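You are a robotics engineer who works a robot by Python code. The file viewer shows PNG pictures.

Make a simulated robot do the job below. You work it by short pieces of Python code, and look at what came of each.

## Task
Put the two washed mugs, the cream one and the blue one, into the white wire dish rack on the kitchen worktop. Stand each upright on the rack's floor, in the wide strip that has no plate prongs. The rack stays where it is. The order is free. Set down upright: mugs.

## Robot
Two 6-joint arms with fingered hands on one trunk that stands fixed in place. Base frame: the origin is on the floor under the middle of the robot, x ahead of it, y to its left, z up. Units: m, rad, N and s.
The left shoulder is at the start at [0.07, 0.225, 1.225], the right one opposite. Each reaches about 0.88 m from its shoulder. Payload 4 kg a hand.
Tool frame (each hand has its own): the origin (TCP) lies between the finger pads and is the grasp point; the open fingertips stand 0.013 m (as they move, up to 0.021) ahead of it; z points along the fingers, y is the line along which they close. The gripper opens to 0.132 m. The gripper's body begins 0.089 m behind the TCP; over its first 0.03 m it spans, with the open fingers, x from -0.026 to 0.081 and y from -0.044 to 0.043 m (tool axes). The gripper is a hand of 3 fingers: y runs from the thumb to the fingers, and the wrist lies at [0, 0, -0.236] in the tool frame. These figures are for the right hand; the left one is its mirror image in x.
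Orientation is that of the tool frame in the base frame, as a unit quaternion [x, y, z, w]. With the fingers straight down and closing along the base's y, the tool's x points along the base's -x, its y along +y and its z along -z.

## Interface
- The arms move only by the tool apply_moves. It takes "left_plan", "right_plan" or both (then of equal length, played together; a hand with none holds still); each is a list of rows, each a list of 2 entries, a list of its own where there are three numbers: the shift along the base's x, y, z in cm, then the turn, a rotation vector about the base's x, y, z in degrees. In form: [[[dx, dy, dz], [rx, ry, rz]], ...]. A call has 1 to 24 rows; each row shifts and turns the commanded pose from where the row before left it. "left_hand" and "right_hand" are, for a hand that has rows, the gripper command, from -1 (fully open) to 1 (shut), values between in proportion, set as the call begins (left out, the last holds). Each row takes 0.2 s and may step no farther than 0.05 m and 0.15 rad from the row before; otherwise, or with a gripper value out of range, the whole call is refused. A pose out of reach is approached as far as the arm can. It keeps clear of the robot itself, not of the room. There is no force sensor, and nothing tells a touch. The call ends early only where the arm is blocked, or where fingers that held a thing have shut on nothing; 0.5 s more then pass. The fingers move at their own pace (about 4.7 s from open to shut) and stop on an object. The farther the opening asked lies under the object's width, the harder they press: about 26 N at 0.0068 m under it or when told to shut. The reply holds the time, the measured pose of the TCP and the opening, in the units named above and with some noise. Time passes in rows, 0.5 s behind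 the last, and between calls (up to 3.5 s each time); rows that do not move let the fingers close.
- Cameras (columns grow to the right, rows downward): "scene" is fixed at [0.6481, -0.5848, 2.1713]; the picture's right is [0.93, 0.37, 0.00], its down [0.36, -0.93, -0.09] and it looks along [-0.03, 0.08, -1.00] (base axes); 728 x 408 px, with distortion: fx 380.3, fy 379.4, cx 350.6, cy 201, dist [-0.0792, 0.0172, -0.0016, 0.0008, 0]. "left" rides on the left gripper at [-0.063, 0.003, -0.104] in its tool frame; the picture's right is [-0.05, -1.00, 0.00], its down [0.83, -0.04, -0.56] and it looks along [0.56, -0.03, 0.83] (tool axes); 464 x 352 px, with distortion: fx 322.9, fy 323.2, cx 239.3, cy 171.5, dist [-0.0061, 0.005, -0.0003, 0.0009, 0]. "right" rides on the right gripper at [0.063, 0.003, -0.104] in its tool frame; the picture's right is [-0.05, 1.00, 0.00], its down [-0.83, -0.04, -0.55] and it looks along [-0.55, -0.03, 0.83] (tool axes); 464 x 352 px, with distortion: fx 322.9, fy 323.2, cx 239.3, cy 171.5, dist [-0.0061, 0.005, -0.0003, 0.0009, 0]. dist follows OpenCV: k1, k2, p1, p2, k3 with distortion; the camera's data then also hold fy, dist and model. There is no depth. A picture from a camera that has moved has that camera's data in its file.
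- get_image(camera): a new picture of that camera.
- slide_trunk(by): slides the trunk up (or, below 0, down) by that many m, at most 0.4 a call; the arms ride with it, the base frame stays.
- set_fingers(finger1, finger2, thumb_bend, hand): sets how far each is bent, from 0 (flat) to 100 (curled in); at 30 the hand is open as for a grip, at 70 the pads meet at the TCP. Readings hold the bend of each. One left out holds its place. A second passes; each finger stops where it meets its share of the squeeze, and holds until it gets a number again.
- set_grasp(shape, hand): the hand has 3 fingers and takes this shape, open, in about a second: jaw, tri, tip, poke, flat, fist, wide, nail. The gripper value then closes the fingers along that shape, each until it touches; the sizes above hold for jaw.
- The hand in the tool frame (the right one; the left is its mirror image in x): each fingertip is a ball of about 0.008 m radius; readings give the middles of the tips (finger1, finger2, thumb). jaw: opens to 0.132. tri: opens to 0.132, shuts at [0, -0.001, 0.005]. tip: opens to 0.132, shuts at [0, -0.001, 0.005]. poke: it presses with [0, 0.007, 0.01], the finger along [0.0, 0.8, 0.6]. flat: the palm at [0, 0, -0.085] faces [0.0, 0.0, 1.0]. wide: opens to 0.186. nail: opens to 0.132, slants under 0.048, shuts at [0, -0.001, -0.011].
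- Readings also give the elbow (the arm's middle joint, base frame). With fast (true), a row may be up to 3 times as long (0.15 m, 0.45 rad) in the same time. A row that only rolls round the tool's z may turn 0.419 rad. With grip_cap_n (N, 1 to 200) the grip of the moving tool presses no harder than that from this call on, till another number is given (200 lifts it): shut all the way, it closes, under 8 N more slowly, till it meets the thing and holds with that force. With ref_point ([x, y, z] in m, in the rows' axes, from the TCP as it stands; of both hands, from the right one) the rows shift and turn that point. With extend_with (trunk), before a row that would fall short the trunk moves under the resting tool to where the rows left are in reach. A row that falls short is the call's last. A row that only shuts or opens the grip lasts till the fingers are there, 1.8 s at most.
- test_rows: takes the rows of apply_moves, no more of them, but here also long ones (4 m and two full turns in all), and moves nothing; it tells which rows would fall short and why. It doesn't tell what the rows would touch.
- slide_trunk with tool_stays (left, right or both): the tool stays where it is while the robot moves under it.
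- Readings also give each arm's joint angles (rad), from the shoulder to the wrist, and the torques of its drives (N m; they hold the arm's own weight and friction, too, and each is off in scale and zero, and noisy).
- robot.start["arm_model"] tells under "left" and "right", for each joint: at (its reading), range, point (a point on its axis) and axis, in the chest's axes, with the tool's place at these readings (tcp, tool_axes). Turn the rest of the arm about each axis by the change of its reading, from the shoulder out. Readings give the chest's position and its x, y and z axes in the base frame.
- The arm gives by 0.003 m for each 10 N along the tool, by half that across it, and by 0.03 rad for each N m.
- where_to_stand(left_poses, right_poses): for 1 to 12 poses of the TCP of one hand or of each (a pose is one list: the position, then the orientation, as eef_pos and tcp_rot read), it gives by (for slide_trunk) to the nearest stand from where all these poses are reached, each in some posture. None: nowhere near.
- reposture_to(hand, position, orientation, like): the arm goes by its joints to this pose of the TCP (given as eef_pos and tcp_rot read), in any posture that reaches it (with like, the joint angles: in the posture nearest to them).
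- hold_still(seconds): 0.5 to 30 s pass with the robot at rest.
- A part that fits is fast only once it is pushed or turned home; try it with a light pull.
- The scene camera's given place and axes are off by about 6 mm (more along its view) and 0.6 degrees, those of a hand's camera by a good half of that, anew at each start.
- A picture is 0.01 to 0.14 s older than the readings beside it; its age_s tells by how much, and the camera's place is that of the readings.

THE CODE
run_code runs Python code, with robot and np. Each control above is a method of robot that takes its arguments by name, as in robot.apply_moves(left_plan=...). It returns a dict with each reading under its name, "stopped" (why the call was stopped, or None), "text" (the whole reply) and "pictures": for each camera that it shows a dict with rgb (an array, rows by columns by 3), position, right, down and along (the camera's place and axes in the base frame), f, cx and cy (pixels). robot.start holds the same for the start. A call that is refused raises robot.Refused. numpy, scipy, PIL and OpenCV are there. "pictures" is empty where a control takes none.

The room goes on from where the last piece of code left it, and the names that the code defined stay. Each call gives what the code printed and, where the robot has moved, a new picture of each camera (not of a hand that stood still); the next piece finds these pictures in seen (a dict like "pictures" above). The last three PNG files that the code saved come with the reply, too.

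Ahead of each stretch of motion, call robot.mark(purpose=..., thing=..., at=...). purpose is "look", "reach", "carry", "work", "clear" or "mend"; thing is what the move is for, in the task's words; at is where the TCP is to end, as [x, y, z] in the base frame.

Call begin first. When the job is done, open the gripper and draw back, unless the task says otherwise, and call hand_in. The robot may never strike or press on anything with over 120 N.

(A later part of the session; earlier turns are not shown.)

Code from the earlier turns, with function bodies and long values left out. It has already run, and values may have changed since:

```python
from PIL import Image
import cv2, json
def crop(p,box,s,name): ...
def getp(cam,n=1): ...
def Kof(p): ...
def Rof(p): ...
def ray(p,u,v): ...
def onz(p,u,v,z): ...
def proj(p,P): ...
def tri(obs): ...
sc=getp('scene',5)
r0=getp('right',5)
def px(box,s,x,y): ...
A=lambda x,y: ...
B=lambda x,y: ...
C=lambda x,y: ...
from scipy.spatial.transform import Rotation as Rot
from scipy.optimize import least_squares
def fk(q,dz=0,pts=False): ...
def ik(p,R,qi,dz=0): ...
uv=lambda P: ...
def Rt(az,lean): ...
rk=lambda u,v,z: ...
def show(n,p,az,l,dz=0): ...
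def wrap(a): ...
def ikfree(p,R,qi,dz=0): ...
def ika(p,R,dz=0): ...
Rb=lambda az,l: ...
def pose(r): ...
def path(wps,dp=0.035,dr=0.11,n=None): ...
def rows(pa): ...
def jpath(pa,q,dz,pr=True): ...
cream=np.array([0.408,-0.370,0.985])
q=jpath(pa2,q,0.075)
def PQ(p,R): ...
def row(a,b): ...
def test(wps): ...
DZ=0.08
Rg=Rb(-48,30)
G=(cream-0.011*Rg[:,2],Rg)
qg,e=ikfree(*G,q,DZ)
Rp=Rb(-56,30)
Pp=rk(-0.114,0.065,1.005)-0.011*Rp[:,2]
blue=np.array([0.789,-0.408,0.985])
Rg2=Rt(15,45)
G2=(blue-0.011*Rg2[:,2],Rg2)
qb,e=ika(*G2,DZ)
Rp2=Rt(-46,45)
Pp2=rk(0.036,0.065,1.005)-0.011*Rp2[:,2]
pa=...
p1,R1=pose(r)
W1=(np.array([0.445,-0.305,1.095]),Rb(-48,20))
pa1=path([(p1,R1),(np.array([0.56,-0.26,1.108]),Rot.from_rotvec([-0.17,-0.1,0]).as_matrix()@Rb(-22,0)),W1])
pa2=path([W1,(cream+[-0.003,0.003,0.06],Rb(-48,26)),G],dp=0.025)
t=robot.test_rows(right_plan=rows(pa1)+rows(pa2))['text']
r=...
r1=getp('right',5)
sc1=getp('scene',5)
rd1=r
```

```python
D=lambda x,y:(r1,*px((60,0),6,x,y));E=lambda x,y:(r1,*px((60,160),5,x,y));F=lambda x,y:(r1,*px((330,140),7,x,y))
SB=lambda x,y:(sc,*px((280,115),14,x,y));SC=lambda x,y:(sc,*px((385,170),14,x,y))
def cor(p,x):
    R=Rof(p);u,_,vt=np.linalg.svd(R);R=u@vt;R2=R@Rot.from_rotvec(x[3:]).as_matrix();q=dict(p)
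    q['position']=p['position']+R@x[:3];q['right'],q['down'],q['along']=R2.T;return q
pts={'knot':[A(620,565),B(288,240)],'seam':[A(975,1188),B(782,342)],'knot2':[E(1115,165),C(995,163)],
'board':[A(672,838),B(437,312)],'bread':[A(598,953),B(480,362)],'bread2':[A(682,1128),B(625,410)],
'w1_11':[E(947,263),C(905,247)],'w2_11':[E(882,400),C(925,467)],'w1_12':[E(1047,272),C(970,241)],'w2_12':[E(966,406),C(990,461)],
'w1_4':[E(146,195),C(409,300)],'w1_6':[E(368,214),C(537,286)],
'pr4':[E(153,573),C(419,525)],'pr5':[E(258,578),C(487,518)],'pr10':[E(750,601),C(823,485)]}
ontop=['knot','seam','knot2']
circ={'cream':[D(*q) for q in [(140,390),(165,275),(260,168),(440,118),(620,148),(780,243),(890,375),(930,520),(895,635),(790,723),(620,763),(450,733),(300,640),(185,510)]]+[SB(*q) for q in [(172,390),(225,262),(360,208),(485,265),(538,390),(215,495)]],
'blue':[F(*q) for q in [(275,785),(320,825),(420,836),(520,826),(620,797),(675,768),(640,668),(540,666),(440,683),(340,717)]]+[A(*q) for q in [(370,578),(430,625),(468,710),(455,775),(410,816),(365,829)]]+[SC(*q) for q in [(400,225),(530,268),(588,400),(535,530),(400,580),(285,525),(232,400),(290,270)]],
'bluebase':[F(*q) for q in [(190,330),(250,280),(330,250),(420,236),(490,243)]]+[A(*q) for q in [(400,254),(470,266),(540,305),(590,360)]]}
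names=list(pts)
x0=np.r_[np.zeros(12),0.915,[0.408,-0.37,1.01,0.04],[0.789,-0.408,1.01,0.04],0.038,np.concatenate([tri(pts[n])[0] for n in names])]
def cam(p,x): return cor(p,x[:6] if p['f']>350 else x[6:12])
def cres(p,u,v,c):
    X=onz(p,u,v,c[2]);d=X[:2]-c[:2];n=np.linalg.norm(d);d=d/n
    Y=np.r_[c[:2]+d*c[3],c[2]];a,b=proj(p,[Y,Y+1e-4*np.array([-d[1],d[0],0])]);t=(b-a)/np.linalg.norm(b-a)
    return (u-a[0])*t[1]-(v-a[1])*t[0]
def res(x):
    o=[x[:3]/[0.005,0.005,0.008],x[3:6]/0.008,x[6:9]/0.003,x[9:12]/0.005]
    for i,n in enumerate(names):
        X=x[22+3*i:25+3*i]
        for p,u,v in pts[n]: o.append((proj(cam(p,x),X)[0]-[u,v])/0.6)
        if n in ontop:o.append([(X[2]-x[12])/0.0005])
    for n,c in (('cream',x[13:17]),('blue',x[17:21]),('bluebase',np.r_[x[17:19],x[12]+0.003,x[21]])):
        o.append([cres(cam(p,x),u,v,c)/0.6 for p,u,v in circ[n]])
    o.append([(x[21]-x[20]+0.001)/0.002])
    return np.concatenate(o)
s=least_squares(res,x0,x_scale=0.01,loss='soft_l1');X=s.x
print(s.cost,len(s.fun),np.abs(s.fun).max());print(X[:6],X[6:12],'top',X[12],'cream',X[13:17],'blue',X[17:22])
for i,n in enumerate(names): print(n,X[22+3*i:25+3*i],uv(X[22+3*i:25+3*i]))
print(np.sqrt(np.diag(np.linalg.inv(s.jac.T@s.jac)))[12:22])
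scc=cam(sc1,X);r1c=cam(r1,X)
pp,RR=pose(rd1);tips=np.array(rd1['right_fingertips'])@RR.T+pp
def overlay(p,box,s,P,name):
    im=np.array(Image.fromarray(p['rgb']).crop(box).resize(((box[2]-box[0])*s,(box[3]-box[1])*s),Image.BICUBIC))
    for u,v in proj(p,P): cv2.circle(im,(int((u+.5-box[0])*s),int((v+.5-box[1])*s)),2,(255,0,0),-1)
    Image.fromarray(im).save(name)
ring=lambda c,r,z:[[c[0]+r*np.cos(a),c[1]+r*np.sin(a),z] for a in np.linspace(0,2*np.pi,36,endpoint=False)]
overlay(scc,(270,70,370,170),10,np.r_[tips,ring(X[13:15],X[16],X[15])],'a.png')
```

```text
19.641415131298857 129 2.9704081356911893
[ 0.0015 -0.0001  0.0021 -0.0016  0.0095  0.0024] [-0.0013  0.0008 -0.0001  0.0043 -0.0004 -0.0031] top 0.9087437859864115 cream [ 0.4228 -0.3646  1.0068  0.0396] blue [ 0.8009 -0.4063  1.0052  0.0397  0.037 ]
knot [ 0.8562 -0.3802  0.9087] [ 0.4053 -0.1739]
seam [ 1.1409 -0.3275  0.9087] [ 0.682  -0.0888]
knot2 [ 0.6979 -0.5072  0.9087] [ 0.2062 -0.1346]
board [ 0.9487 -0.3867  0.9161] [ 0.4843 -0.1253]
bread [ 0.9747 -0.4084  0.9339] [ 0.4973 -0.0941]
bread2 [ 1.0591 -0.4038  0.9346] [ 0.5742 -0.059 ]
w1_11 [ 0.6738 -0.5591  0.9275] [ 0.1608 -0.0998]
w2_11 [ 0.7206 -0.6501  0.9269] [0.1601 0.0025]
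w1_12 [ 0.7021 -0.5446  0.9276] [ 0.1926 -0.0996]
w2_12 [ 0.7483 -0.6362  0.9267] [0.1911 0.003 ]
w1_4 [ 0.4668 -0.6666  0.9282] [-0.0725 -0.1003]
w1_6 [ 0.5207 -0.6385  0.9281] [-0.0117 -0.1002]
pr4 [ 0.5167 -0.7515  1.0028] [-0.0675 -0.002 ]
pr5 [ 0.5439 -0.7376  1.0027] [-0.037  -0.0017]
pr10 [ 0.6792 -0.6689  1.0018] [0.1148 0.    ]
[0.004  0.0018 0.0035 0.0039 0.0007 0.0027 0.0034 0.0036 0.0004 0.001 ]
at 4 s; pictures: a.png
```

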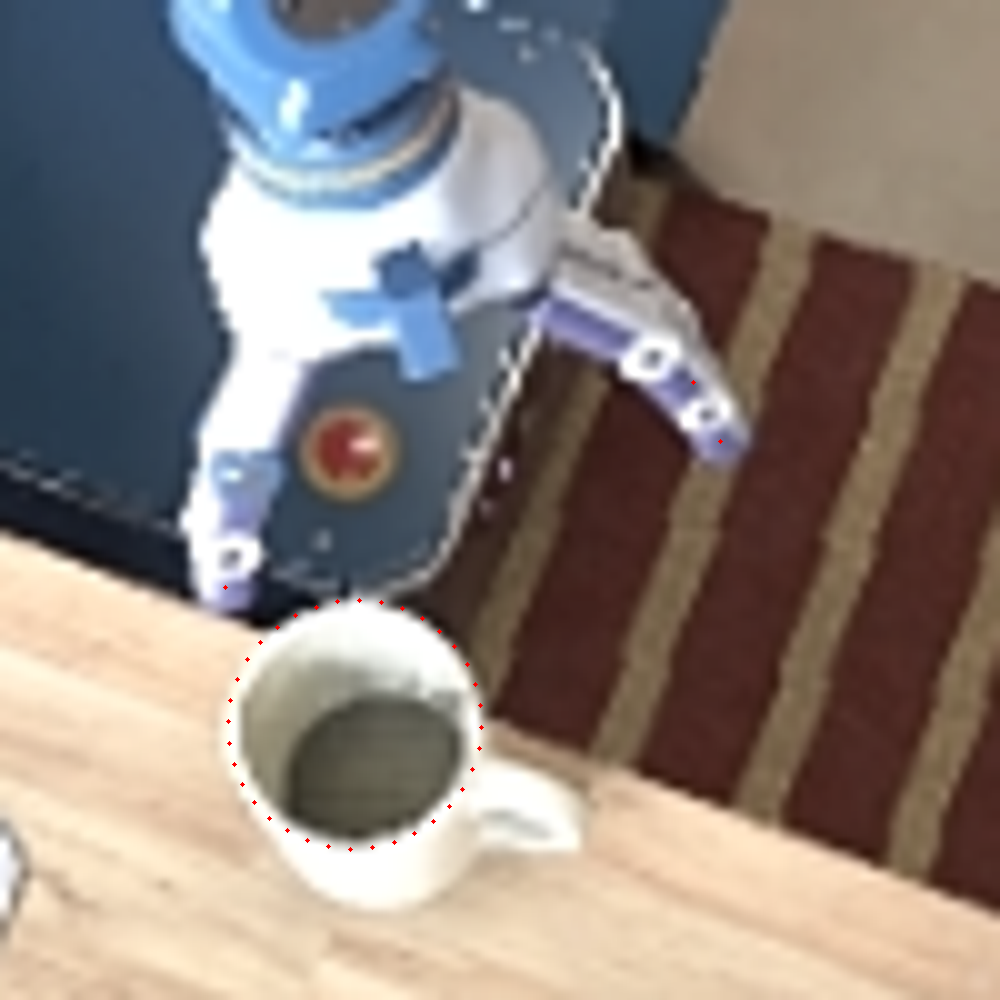

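```python
cream=np.r_[X[13:15],0.979];blue=np.r_[X[17:19],0.978]
def handle(c,az):
    d=np.array([np.cos(np.radians(az)),np.sin(np.radians(az))])
    return [np.r_[c[:2]+d*(0.04+0.029*np.cos(t)),0.961+0.028*np.sin(t)] for t in np.linspace(-np.pi/2,np.pi/2,13)]
Cc=lambda x,y:(scc,*px((228,195),7,x,y))
zf=0.928
a=onz(*Cc(180,545),zf);b=onz(*Cc(1045,455),zf)
U=(b-a)/np.linalg.norm(b-a);V=np.array([U[1],-U[0],0]);O=(a+b)/2
print(O,U,np.linalg.norm(b-a))
cross=[uv(onz(*Cc(*q),zf)) for q in [(253,723),(319,716),(384,709),(448,703),(513,696),(577,690),(642,683),(707,676),(772,670),(837,664),(945,653),(1008,646)]];print(np.array(cross).T)
Ec=lambda x,y:(r1c,*px((60,160),5,x,y))
for z in (1.015,1.025,1.035): print(z,[uv(onz(*Ec(*q),z)) for q in [(600,500),(600,797),(1100,680)]],[uv(onz(*Cc(*q),z)) for q in [(560,140),(640,888),(1082,450)]])
overlay(r1c,(60,0,270,140),5,np.r_[handle(cream,3),ring(cream,X[16],X[15])],'a.png')
overlay(scc,(280,115,445,230),8,np.r_[handle(cream,3),handle(blue,64)],'b.png')
overlay(cam(r0,X),(40,130,170,280),6,np.r_[handle(blue,64),ring(blue,X[20],X[19])],'c.png')
```

```text
[ 0.59   -0.7183  0.928 ] [0.8882 0.4595 0.    ] 0.4032354293176441
[[-0.1755 -0.1446 -0.1144 -0.0846 -0.0544 -0.0248  0.0054  0.0355  0.0656
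   0.0957  0.1457  0.175 ]
 [ 0.085   0.0847  0.0845  0.0847  0.0845  0.0848  0.0847  0.0846  0.085
   0.0854  0.0857  0.0856]]
1.015 [array([ 0.0486, -0.1174]), array([0.0685, 0.2215]), array([0.2281, 0.0219])] [array([ 0.0011, -0.1639]), array([0.0032, 0.1591]), array([ 0.2116, -0.0069])]
1.025 [array([ 0.0479, -0.1434]), array([0.0666, 0.174 ]), array([ 0.2161, -0.013 ])] [array([ 0.0021, -0.1633]), array([0.0042, 0.1569]), array([ 0.2108, -0.0076])]
1.035 [array([ 0.0473, -0.1694]), array([0.0647, 0.1265]), array([ 0.2041, -0.0478])] [array([ 0.0031, -0.1627]), array([0.0051, 0.1547]), array([ 0.2099, -0.0083])]
at 4 s; pictures: a.png, b.png, c.png
```

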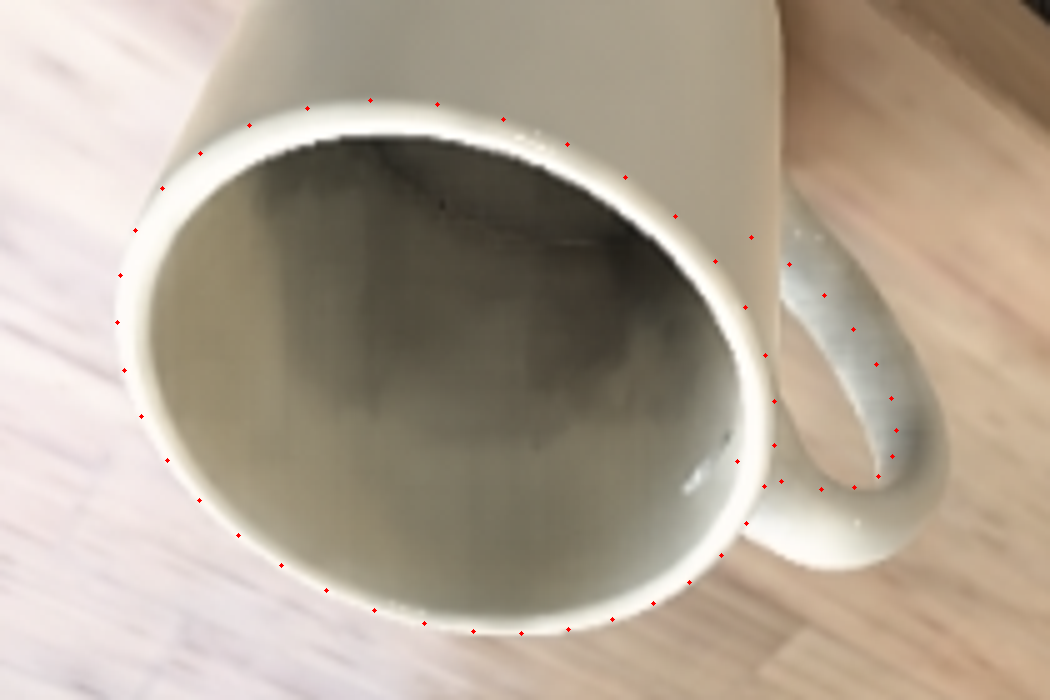

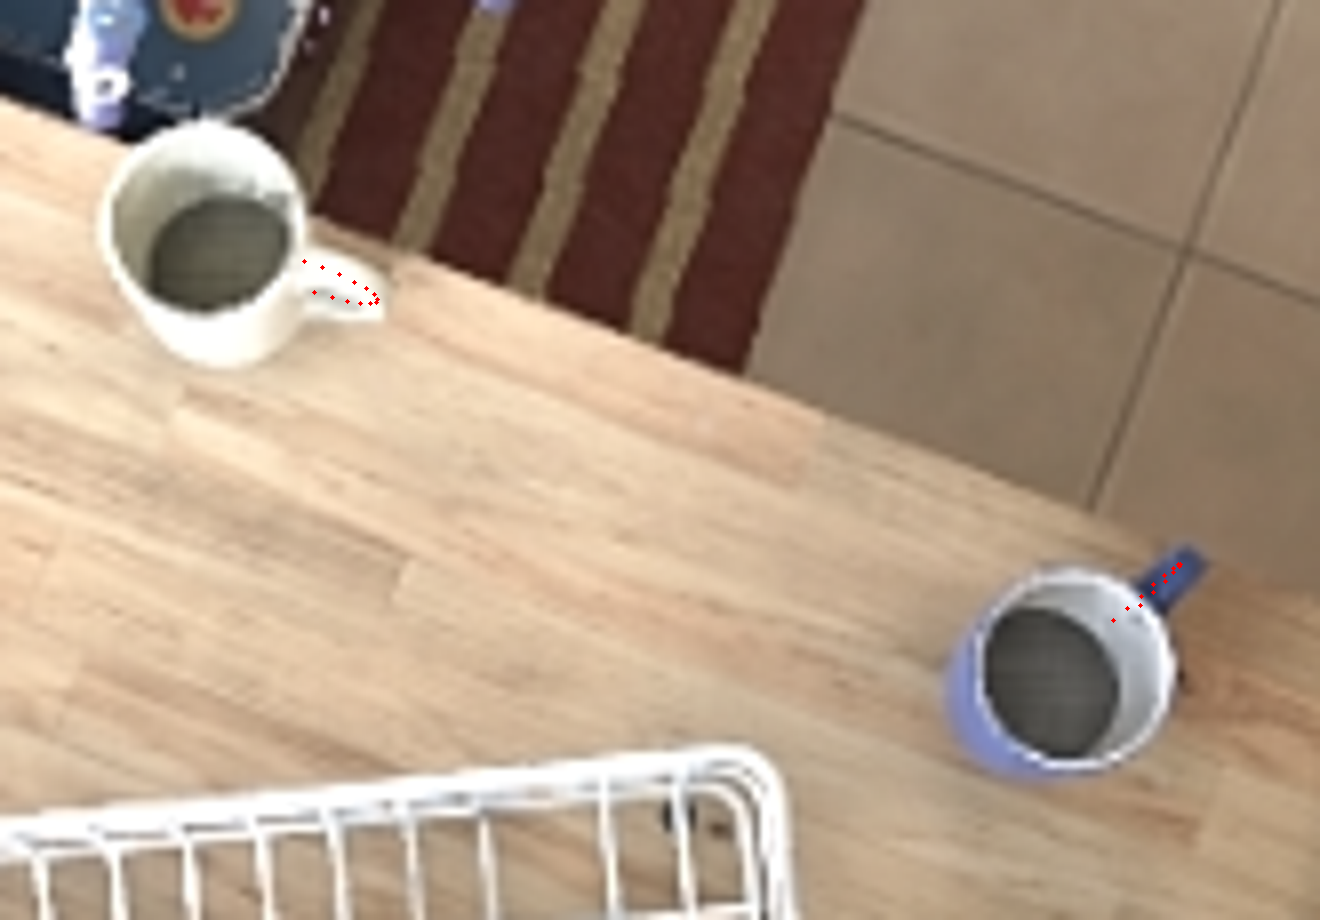

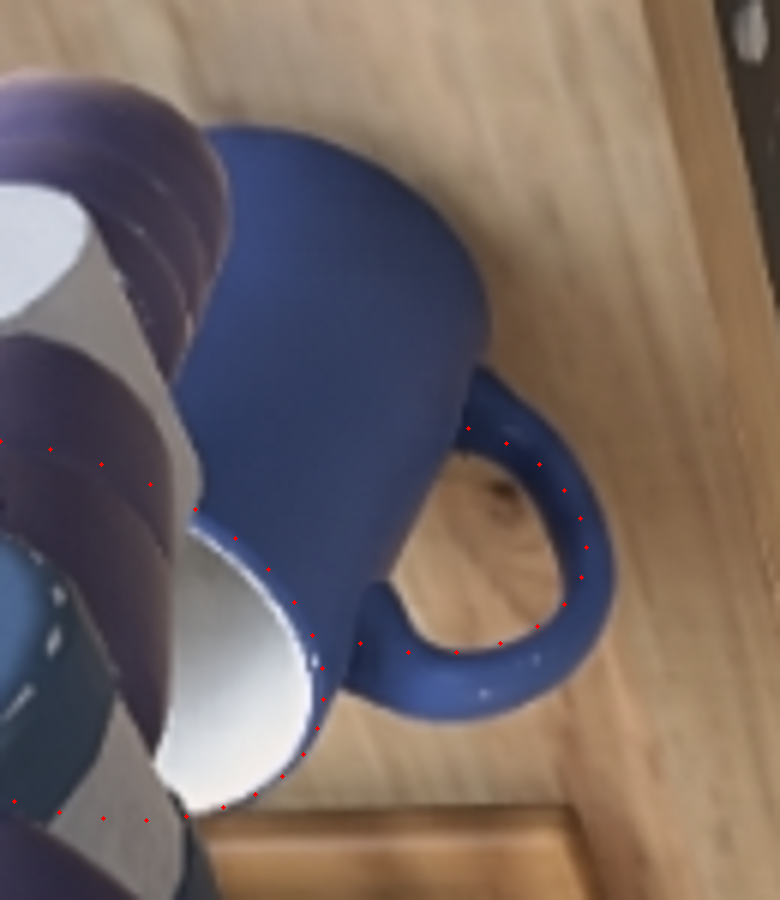

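```python
def brief(r):
    print(r['stopped'],{k:r[k] for k in r if k.startswith('right_') or k in('time_s','chest position')})
Rg=Rb(-40,30);G=(cream-0.011*Rg[:,2],Rg)
pa2=path([W1,(cream+[-0.003,0.005,0.066],Rb(-43,27)),G],dp=0.025)
q=jpath(pa2,np.array(r['right_joint angles']),DZ)
P,R=pa2
for i in range(len(P)):
    t=np.array(r['right_fingertips'])@R[i].as_matrix().T+P[i];print(np.linalg.norm((t-cream)[:,:2],axis=1),t[:,2])
t=robot.test_rows(right_plan=rows(pa2))['text'];print(t)
if 'every row' in t:
    robot.mark(purpose='reach',thing='the cream mug',at=G[0].round(3).tolist())
    r=robot.apply_moves(right_plan=rows(pa2),right_hand=-0.7);brief(r)
```

```text
8 rows, max 2.4781658206658674 0.04543578042332449
[ 0.445 -0.305  1.095] [ 2.74  0.15  2.28 -1.13 -0.42  0.23] 0.0
[ 0.441 -0.313  1.092] [ 2.74  0.21  2.3  -1.27 -0.45  0.33] 0.0
[ 0.434 -0.328  1.084] [ 2.73  0.33  2.34 -1.51 -0.52  0.47] 0.0
[ 0.426 -0.347  1.07 ] [ 2.72  0.5   2.38 -1.78 -0.65  0.6 ] 0.0
[ 0.421 -0.358  1.053] [ 2.68  0.62  2.41 -1.97 -0.76  0.67] 0.0
[ 0.419 -0.36   1.035] [ 2.61  0.64  2.42 -2.12 -0.78  0.77] 0.0
[ 0.419 -0.361  1.013] [ 2.52  0.63  2.41 -2.27 -0.8   0.89] 0.0
[ 0.419 -0.361  0.997] [ 2.44  0.61  2.4  -2.37 -0.81  0.98] 0.0
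[ 0.419 -0.361  0.989] [ 2.4   0.59  2.4  -2.42 -0.81  1.03] 0.0
[0.1359 0.1316 0.0337] [1.0867 1.095  1.0911]
[0.1272 0.1234 0.0359] [1.0832 1.0918 1.0876]
[0.1109 0.1079 0.0449] [1.0752 1.0842 1.0798]
[0.0908 0.0891 0.0609] [1.0607 1.0706 1.0657]
[0.0788 0.078  0.0718] [1.0442 1.0548 1.0496]
[0.0761 0.0755 0.0743] [1.0257 1.0369 1.0315]
[0.0753 0.0747 0.0751] [1.0037 1.0153 1.0096]
[0.075  0.0745 0.0753] [0.9873 0.9991 0.9934]
[0.075  0.0745 0.0753] [0.9787 0.9907 0.9849]
every row is in reach
right fingertips at the last pose, as now bent (base frame): [[0.458, -0.3, 0.979], [0.474, -0.313, 0.991], [0.369, -0.42, 0.986]]
None {'time_s': 7.1, 'right_eef_pos': [0.4157, -0.363, 0.9894], 'right_tcp_rot': [0.33, 0.908, -0.089, 0.245], 'right_finger_gap': 0.1123, 'right_shape': 'jaw', 'right_bend': [36.0, 36.0, 36.0], 'right_fingertips': [[0.0117, 0.0643, 0.0047], [-0.0121, 0.0643, 0.0049], [0.0004, -0.066, 0.0041]], 'right_joint angles': [2.423, 0.658, 0.0, 2.428, -2.431, -0.864, 0.995], 'right_joint torques': [5.96, -6.02, -0.15, 1.07, -0.32, -0.46, -0.4], 'right_elbow': [0.2609, -0.4224, 1.4759], 'chest position': [0.0071, 0.0009, 1.3049]}
at 7 s; pictures: scene, right
```

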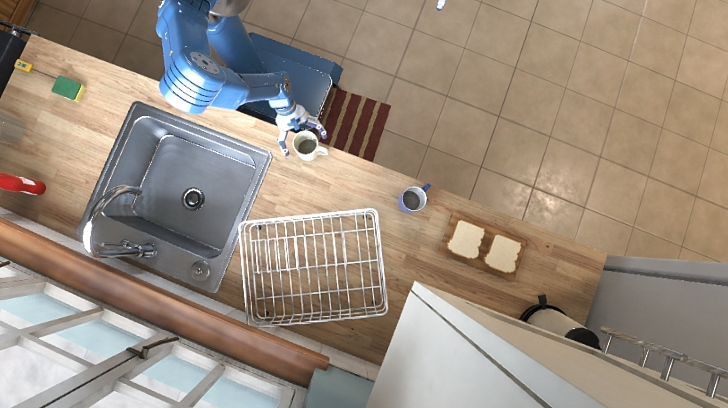

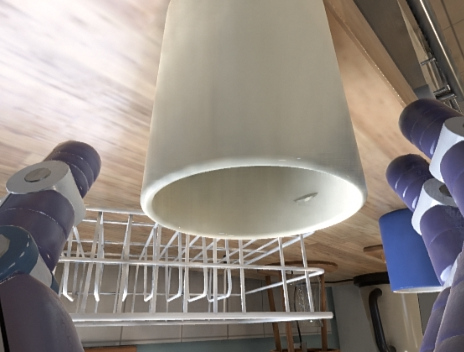

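```python
r2=getp('right',5); sc2=getp('scene',5); rd2=r
r2c=cam(r2,X)
pp,RR=pose(r);tips=np.array(r['right_fingertips'])@RR.T+pp
print('mug in tool',(cream-pp)@RR)
overlay(r2c,(0,0,464,352),3,np.r_[tips,ring(cream,X[16],X[15]),ring(blue,X[20],X[19]),[rk(c[0],0,1.003) for c in cross[:10]]],'a.png')
overlay(cam(sc2,X),(260,85,350,175),10,np.r_[tips,ring(cream,X[16],X[15])],'b.png')
crop(r2,(40,190,350,345),5,'c.png')
```

```text
mug in tool [-0.0004  0.0033  0.0122]
at 7 s; pictures: a.png, b.png, c.png
```

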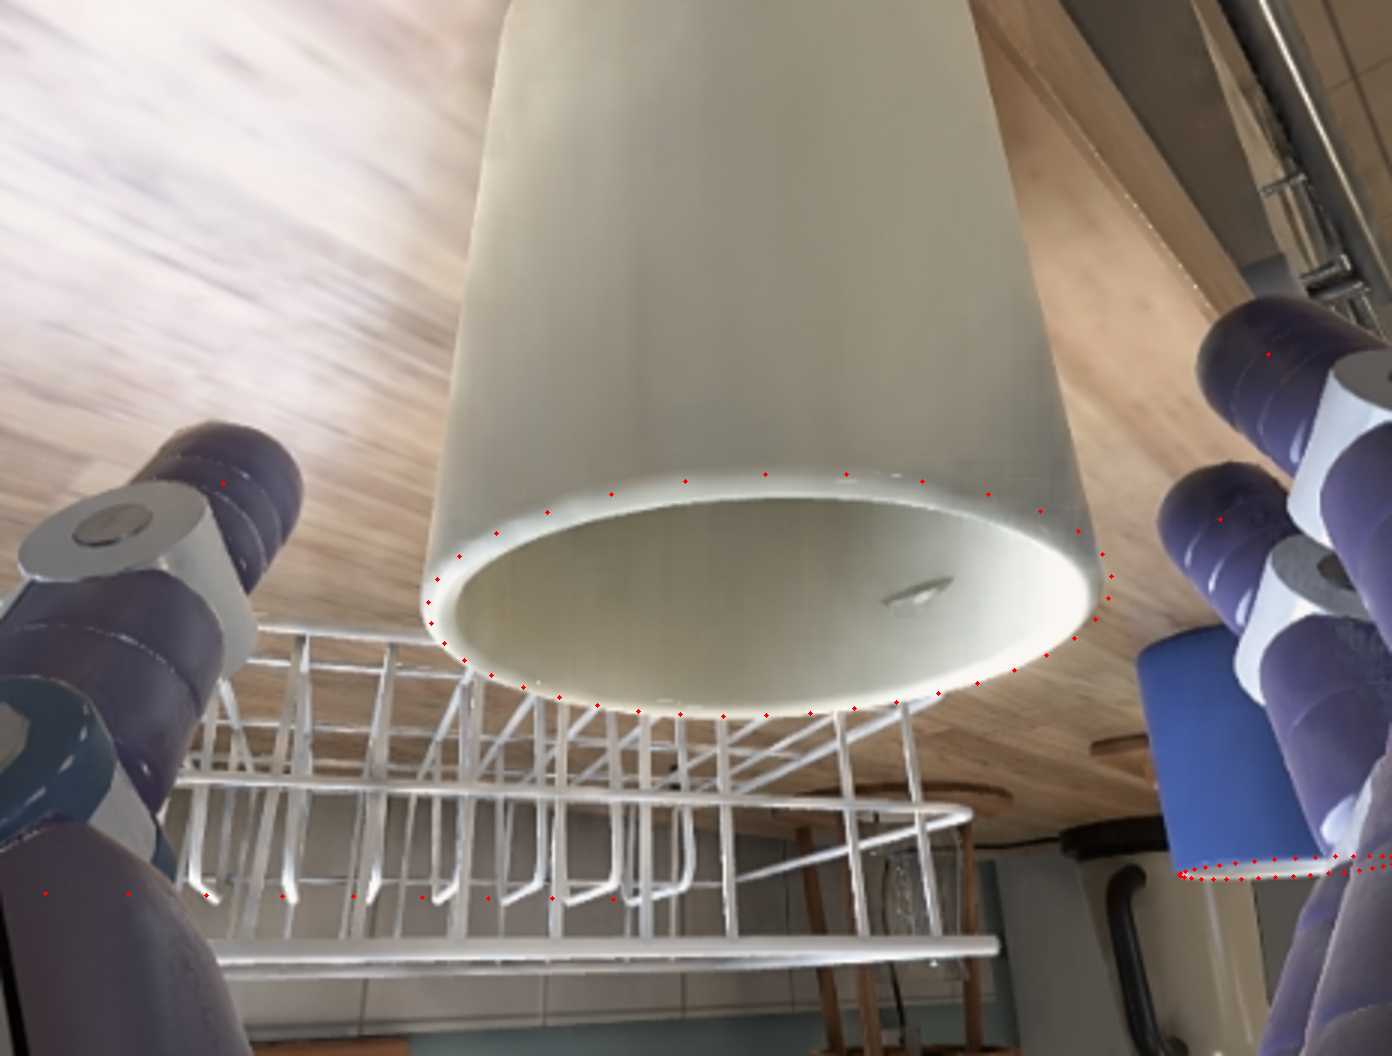

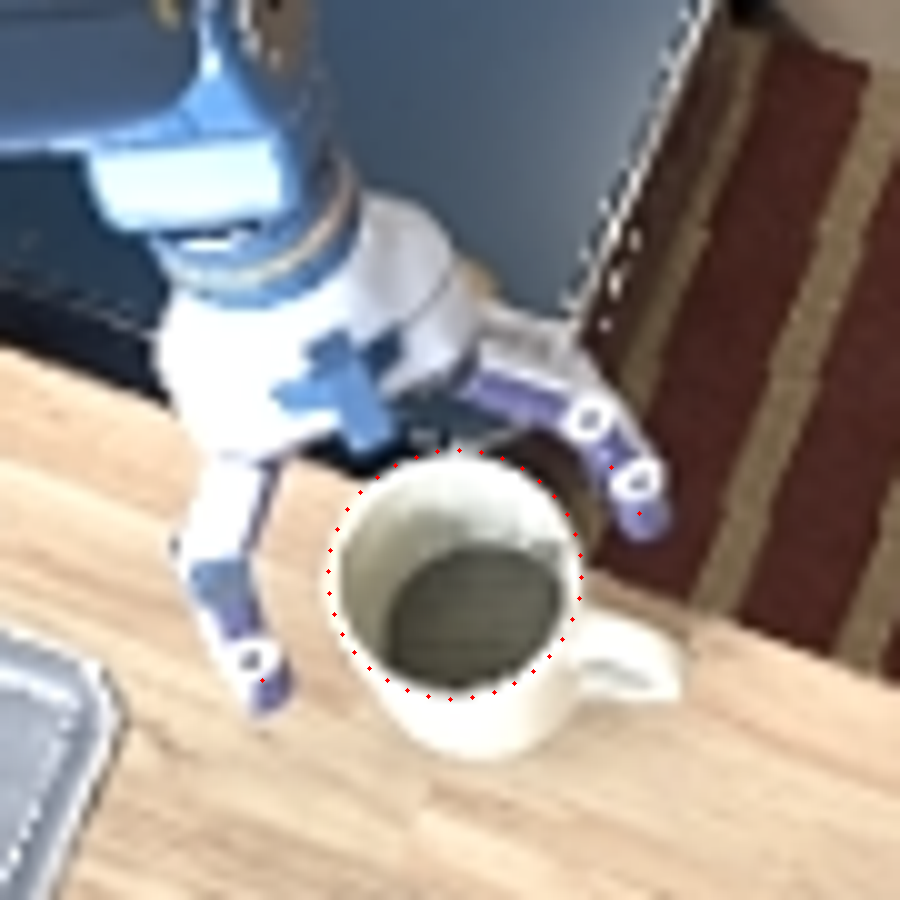

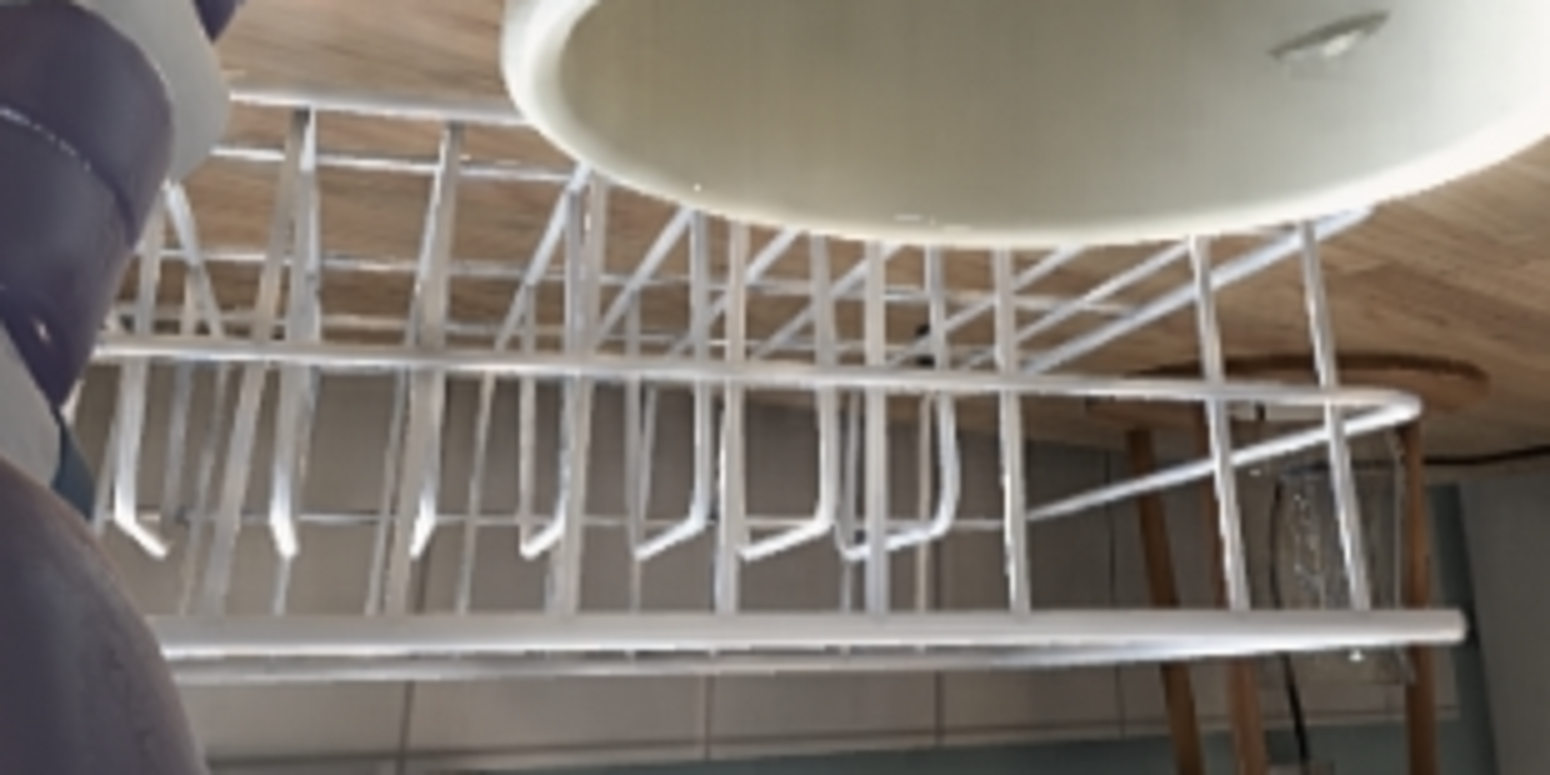

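```python
Z=[[0,0,0],[0,0,0]]
r=robot.apply_moves(right_plan=[[[0.2,0.02,0],[0,0,0]]]*2+[Z]*5,right_hand=1);brief(r)
r3=getp('right',3);rd3=r
pp,RR=pose(r);tips=np.array(r['right_fingertips'])@RR.T+pp
overlay(cam(r3,X),(0,0,464,352),3,np.r_[tips,ring(cream,X[16],X[15])],'a.png')
```

```text
None {'time_s': 9.0, 'right_eef_pos': [0.4213, -0.3611, 0.9896], 'right_tcp_rot': [0.33, 0.907, -0.09, 0.244], 'right_finger_gap': 0.0809, 'right_shape': 'jaw', 'right_bend': [50.0, 49.0, 39.0], 'right_fingertips': [[0.012, 0.0422, 0.0041], [-0.012, 0.0425, 0.0056], [-0.0003, -0.0641, 0.0038]], 'right_joint angles': [2.416, 0.618, 0.0, 2.417, -2.428, -0.84, 1.023], 'right_joint torques': [5.96, -6.11, -0.2, 0.96, -0.2, -0.5, -0.3], 'right_elbow': [0.2647, -0.4135, 1.4794], 'chest position': [0.0074, 0.0013, 1.3049]}
at 9 s; pictures: scene, right, a.png
```

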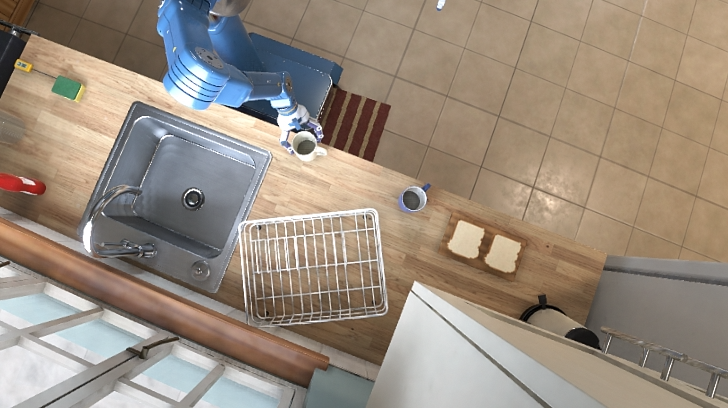

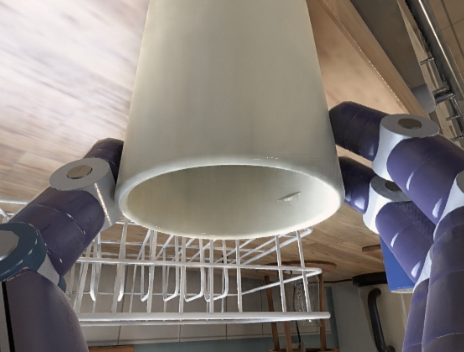

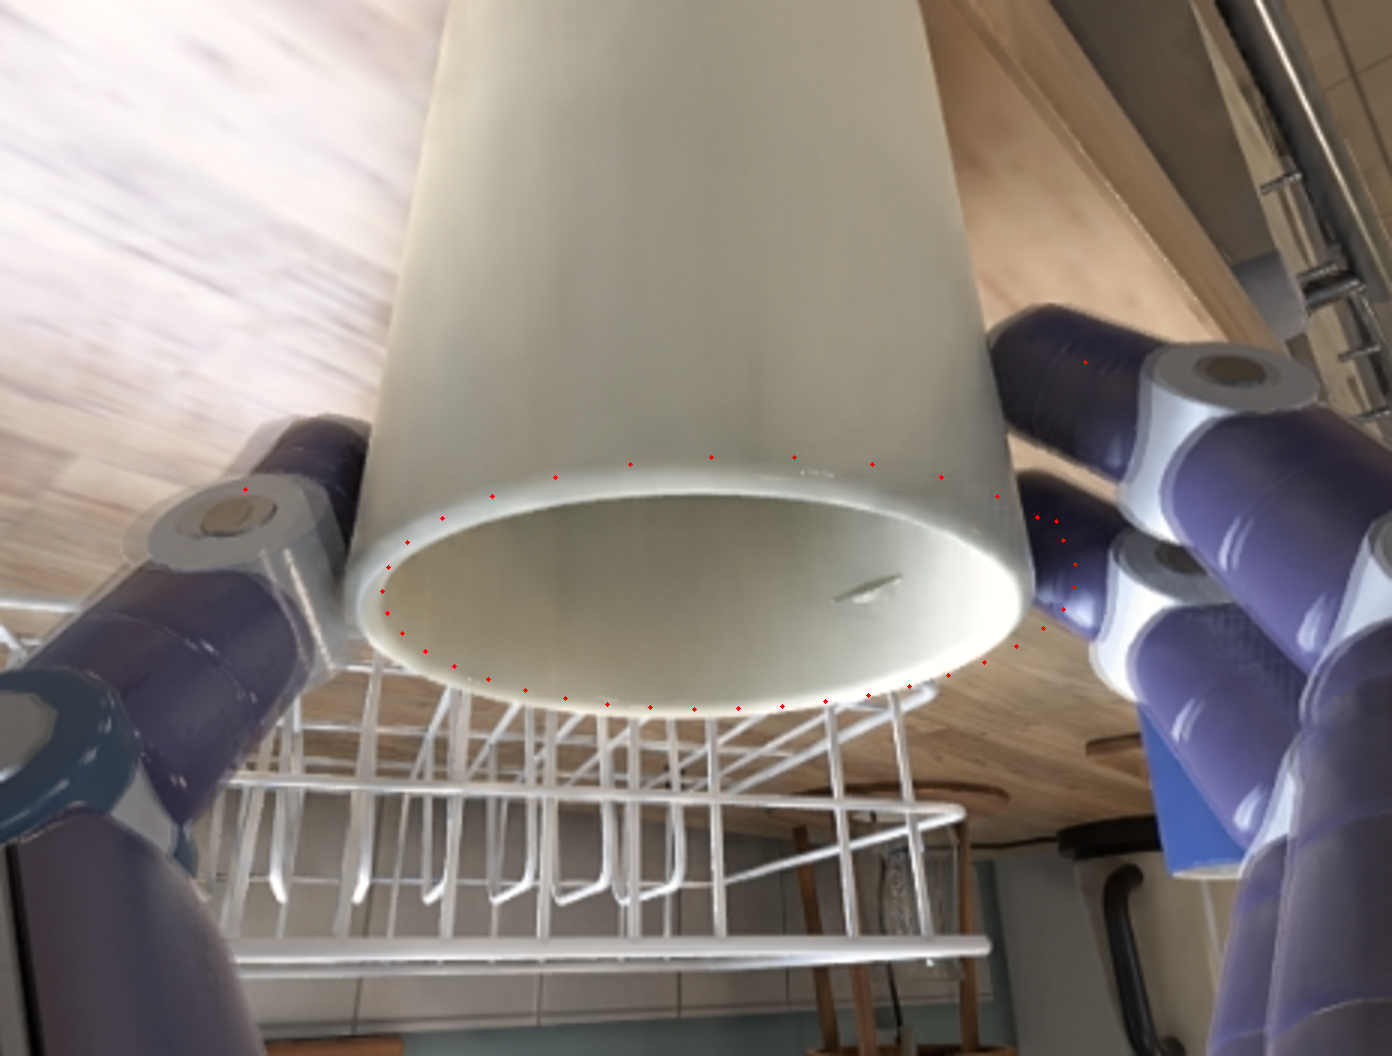

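```python
g=robot.get_image(camera='right');print(g['text'])
r3=getp('right',3);sc3=getp('scene',3)
crop(r3,(0,0,464,352),3,'a.png');crop(sc3,(260,85,350,175),10,'b.png')
```

```text
taken
at 9 s; pictures: a.png, b.png
```

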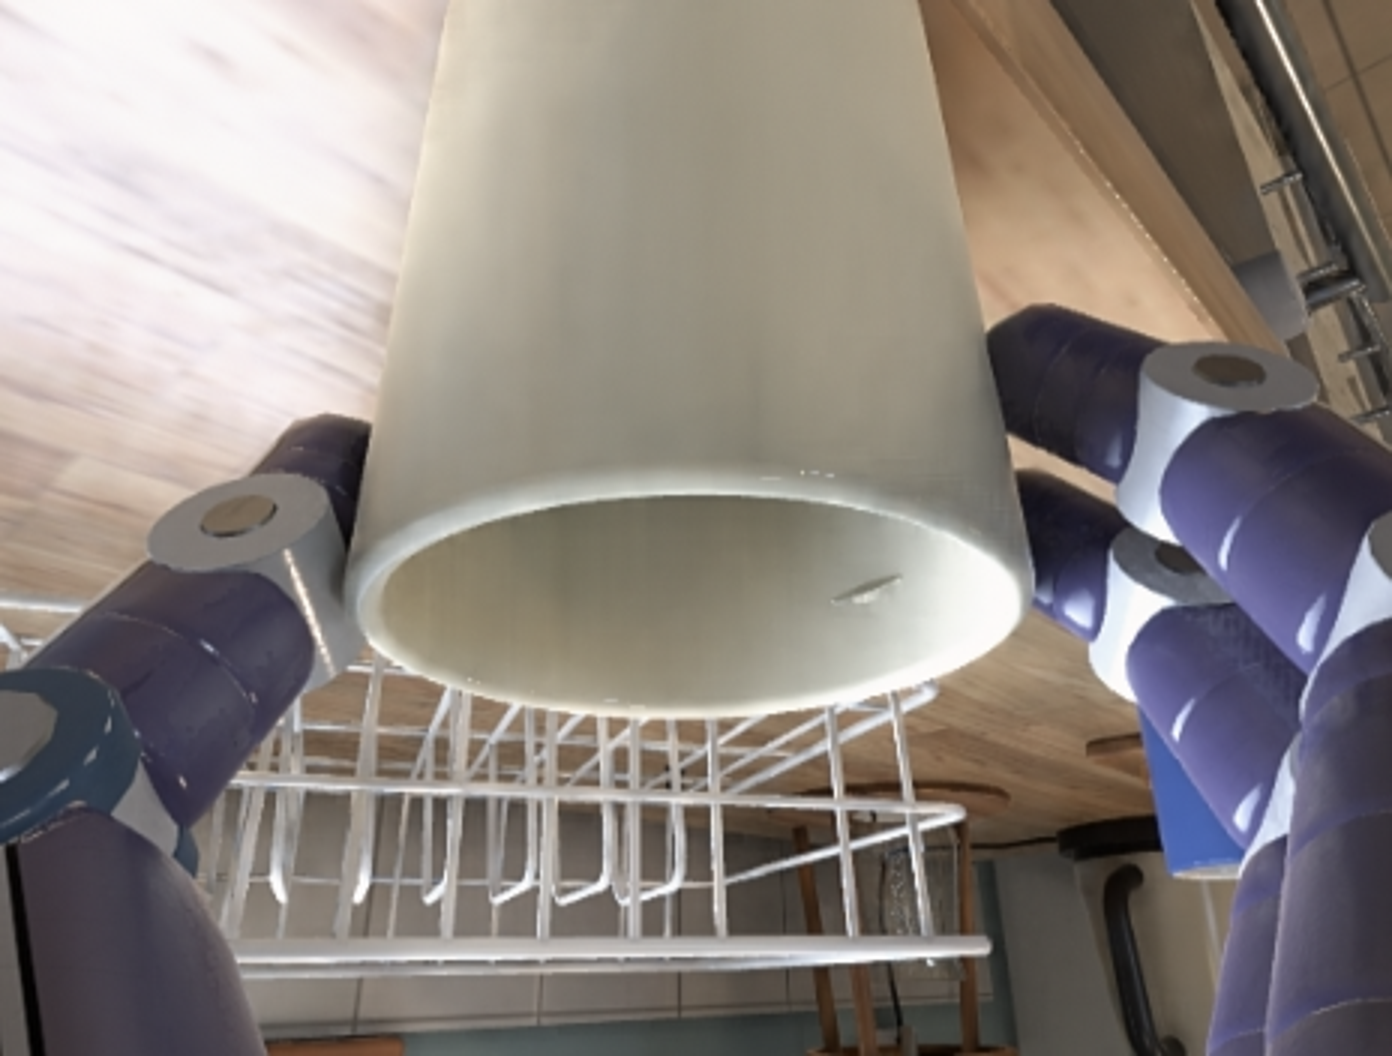

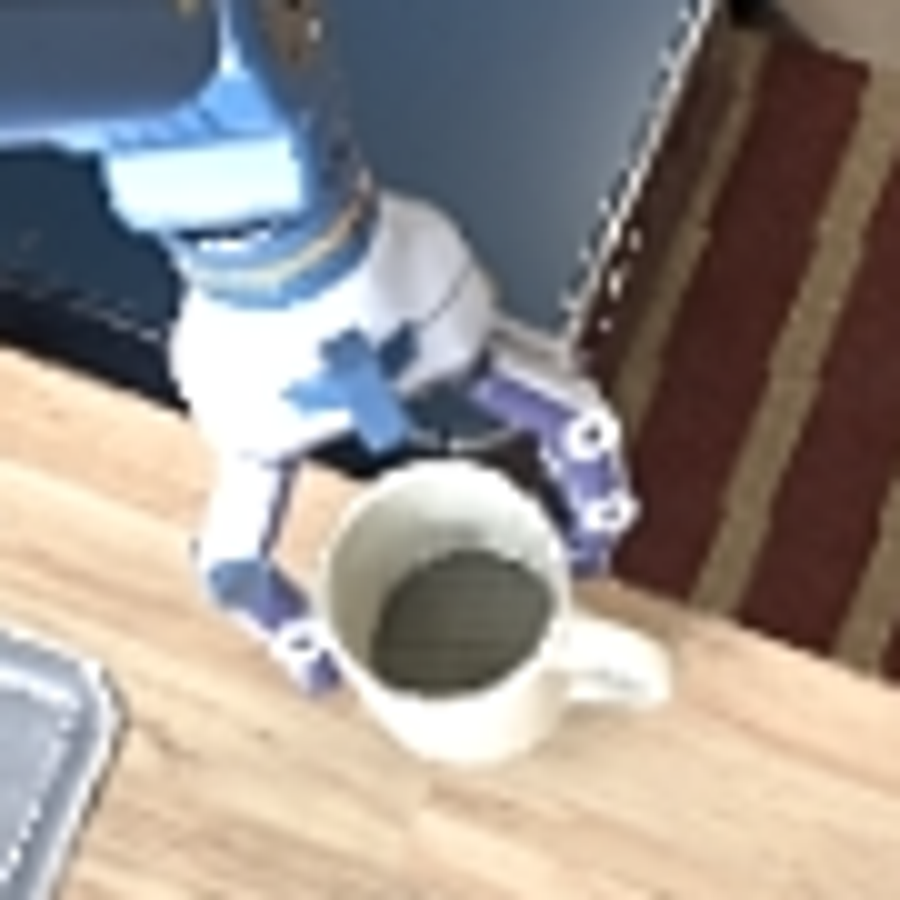

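```python
r3c=cam(r3,X)
rimpts=[px((0,0),3,*q) for q in [(352,608),(390,657),(500,698),(680,718),(850,700),(980,655),(1030,595)]]
s3=least_squares(lambda c:[cres(r3c,u,v,np.r_[c,X[15],X[16]]) for u,v in rimpts],cream[:2]);print(s3.x,s3.fun)
pp,RR=pose(rd3)
base_t=(np.r_[s3.x,X[12]]-pp)@RR;up_t=RR[2].copy();print(base_t,up_t)
cur=(G[0]+[0.004,0.0004,0],Rg)
Rp=Rb(-52,30)
Pp=rk(-0.1144,0.070,0.930)-Rp@base_t;print(Pp)
L1=(np.array([0.45,-0.385,1.07]),Rb(-42,30))
H1=(Pp+[0.0,0.0,0.105],Rp)
paA=path([cur,(cur[0]+[0.004,-0.003,0.03],Rg),L1],dp=0.022)
paB=path([L1,(np.array([0.49,-0.45,1.132]),Rb(-45,30)),(np.array([0.535,-0.60,1.145]),Rb(-48,30)),(Pp+[0.008,0.05,0.128],Rb(-51,30)),H1],dp=0.032)
q=jpath(paA,np.array(r['right_joint angles']),DZ);q=jpath(paB,q,DZ)
t=robot.test_rows(right_plan=rows(paA)+[row(L1,(paB[0][5],paB[1][5].as_matrix()))]+rows(paB)[5:]+[row(H1,(Pp,Rp))])['text'];print(t)
if 'every row' in t:
    robot.mark(purpose='carry',thing='the cream mug',at=Pp.round(3).tolist())
    r=robot.apply_moves(right_plan=rows(paA));brief(r);cur=L1
```

```text
[ 0.4224 -0.3701] [-0.4422 -0.6702 -0.2529 -0.7656 -0.1734 -0.2691 -0.7025]
[ 0.0349 -0.006   0.0733] [-0.5024 -0.0022 -0.8646]
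[ 0.5214 -0.8243  1.0109]
7 rows, max 1.8476064822012934 0.012373945168026071
[ 0.423 -0.361  0.989] [ 2.4   0.57  2.39 -2.41 -0.79  1.04] 0.0
[ 0.423 -0.361  0.995] [ 2.43  0.58  2.39 -2.39 -0.8   1.  ] 0.0
[ 0.424 -0.362  1.007] [ 2.48  0.61  2.4  -2.33 -0.8   0.93] 0.0
[ 0.428 -0.365  1.024] [ 2.55  0.65  2.41 -2.25 -0.81  0.83] 0.0
[ 0.433 -0.369  1.04 ] [ 2.61  0.68  2.4  -2.16 -0.81  0.73] 0.0
[ 0.441 -0.376  1.056] [ 2.67  0.7   2.37 -2.07 -0.82  0.62] 0.0
[ 0.447 -0.382  1.065] [ 2.7   0.72  2.35 -2.02 -0.82  0.56] 0.0
[ 0.45  -0.385  1.07 ] [ 2.72  0.72  2.34 -1.99 -0.83  0.52] 0.0
18 rows, max 3.19824784931404 0.016681549500468643
[ 0.45  -0.385  1.07 ] [ 2.72  0.72  2.34 -1.99 -0.83  0.52] 0.0
[ 0.455 -0.391  1.079] [ 2.74  0.74  2.32 -1.95 -0.84  0.46] 0.0
[ 0.463 -0.403  1.095] [ 2.8   0.78  2.28 -1.87 -0.87  0.35] 0.0
[ 0.476 -0.423  1.117] [ 2.85  0.83  2.21 -1.78 -0.9   0.2 ] 0.0
[ 0.487 -0.444  1.13 ] [ 2.88  0.87  2.13 -1.73 -0.94  0.09] 0.0
[ 0.498 -0.469  1.135] [ 2.88  0.92  2.05 -1.71 -0.95  0.  ] 0.0
[ 0.51  -0.496  1.139] [ 2.87  0.95  1.96 -1.68 -0.96 -0.09] 0.0
[ 0.521 -0.526  1.142] [ 2.85  0.97  1.86 -1.65 -0.95 -0.19] 0.0
[ 0.53  -0.557  1.144] [ 2.82  0.99  1.76 -1.61 -0.93 -0.29] 0.0
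[ 0.534 -0.587  1.145] [ 2.8   1.02  1.66 -1.57 -0.92 -0.39] 0.0
[ 0.535 -0.617  1.145] [ 2.79  1.05  1.57 -1.54 -0.91 -0.48] 0.0
[ 0.535 -0.648  1.145] [ 2.76  1.07  1.48 -1.5  -0.9  -0.58] 0.0
[ 0.534 -0.679  1.144] [ 2.72  1.07  1.37 -1.42 -0.87 -0.69] 0.0
[ 0.533 -0.71   1.143] [ 2.65  1.06  1.25 -1.32 -0.84 -0.81] 0.0
[ 0.531 -0.74   1.141] [ 2.56  1.05  1.11 -1.17 -0.81 -0.95] 0.0
[ 0.53  -0.769  1.139] [ 2.44  1.02  0.95 -0.99 -0.79 -1.1 ] 0.0
[ 0.527 -0.797  1.132] [ 2.29  1.    0.77 -0.76 -0.79 -1.27] 0.0
[ 0.523 -0.815  1.121] [ 2.15  0.99  0.62 -0.58 -0.81 -1.39] 0.0
[ 0.521 -0.824  1.116] [ 2.06  0.98  0.53 -0.47 -0.83 -1.46] 0.0
every row is in reach
right fingertips at the last pose, as now bent (base frame): [[0.543, -0.796, 1.001], [0.557, -0.811, 1.013], [0.481, -0.857, 1.007]]
None {'time_s': 11.4, 'right_eef_pos': [0.4484, -0.3851, 1.0713], 'right_tcp_rot': [0.347, 0.901, -0.091, 0.244], 'right_finger_gap': 0.0676, 'right_shape': 'jaw', 'right_bend': [53.0, 52.0, 47.0], 'right_fingertips': [[0.0116, 0.0366, 0.005], [-0.0119, 0.0384, 0.0052], [-0.0005, -0.0487, 0.0037]], 'right_joint angles': [2.752, 0.794, 0.0, 2.374, -2.018, -0.89, 0.513], 'right_joint torques': [6.15, -9.22, -0.44, -1.66, -0.62, -0.37, -0.32], 'right_elbow': [0.1815, -0.4542, 1.5027], 'chest position': [0.0072, 0.0009, 1.3049]}
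at 11 s; pictures: scene, right
```

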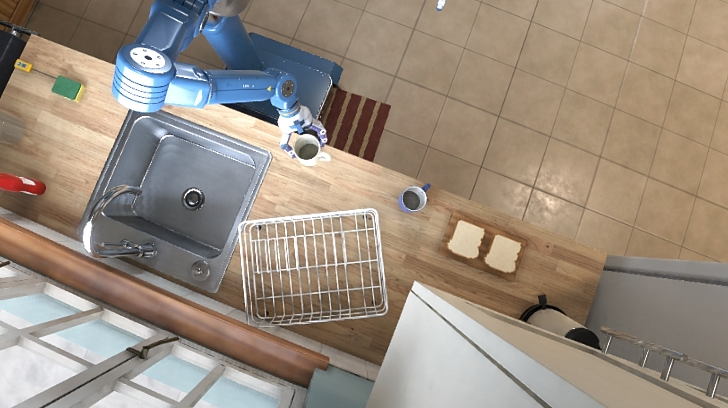

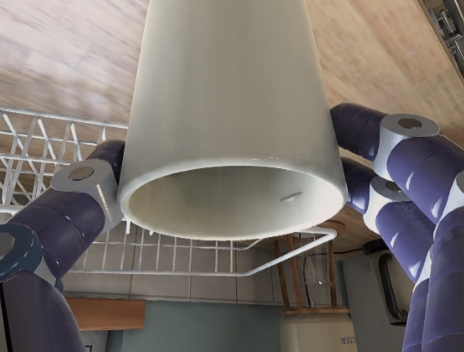

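```python
r4=getp('right',3);rd4=r;sc4=getp('scene',3)
from scipy.ndimage import map_coordinates,gaussian_filter
def mugpts(p,c,a,rin=0.0355,ro=0.0396):
    a=a/np.linalg.norm(a);w=p['position']-c;w=w-(w@a)*a;dist=np.linalg.norm(w);e1=w/dist;e2=np.cross(a,e1)
    cir=lambda rr,h,ts:np.array([c+h*a+rr*(np.cos(t)*e1+np.sin(t)*e2) for t in np.radians(ts)])
    t0=np.degrees(np.arccos(ro/dist))
    return cir,t0
def curves(p,c,a,hs):
    cir,t0=mugpts(p,c,a)
    return [cir(0.0372,0.0005,np.linspace(-55,55,15)),cir(0.0396,0,np.linspace(110,250,15))]+[np.concatenate([cir(0.0396,-h,[sg*t0]) for h in hs]) for sg in (1,-1)]
def fitmug(p,c,a,hs=np.linspace(0.035,0.08,10),name=None):
    im=gaussian_filter(p['rgb'].astype(float),(0.7,0.7,0));x=np.r_[c,a[0]/a[2],a[1]/a[2]]
    for rad in (6,4,3):
        T=[];N=[]
        for cv in curves(p,x[:3],np.r_[x[3:],1],hs):
            uvs=proj(p,cv);t=np.gradient(uvs,axis=0);t/=np.linalg.norm(t,axis=1)[:,None];n=t[:,::-1]*[1,-1]
            for q,nn in zip(uvs,n):
                ss=np.arange(-rad,rad+.01,0.1);pt=q+ss[:,None]*nn
                pr=np.array([map_coordinates(im[...,k],pt.T[::-1],order=3,mode='nearest',prefilter=False) for k in range(3)])
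                T.append(pt[np.argmax(np.linalg.norm(np.gradient(pr,axis=1),axis=0))]);N.append(nn)
        T=np.array(T);N=np.array(N)
        s=least_squares(lambda x:((proj(p,np.concatenate(curves(p,x[:3],np.r_[x[3:],1],hs)))-T)*N).sum(1),x,loss='cauchy',f_scale=0.6,x_scale=0.01);x=s.x
    if name: overlay(p,(0,0,464,352),3,np.concatenate(curves(p,x[:3],np.r_[x[3:],1],hs)),name)
    a=np.r_[x[3:],1];return x[:3],a/np.linalg.norm(a),np.median(np.abs(s.fun))
print('before',fitmug(r2c,np.r_[cream[:2],X[15]],np.array([0,0,1.])))
for im,rd in ((r3,rd3),(r4,rd4)):
    pp,RR=pose(rd);c,a,e=fitmug(cam(im,X),pp+RR@(base_t+0.098*up_t),RR@up_t,name='a.png')
    print(c,np.degrees(a[:2]),e,'tool',(c-pp)@RR,a@RR)
crop(sc4,(260,95,350,185),10,'b.png')
```

```text
before (array([ 0.4237, -0.3661,  1.0066]), array([-0.0045,  0.0099,  0.9999]), np.float64(0.3636274782804547))
[ 0.4223 -0.3694  1.0072] [-0.1035  0.7571] 0.28810259895385215 tool [-0.0141 -0.0057 -0.0121] [-0.4938  0.0067 -0.8695]
[ 0.4479 -0.3913  1.0907] [0.0503 0.8158] 0.2506202119920193 tool [-0.0131 -0.0048 -0.0149] [-0.4951  0.0165 -0.8687]
at 11 s; pictures: a.png, b.png
```

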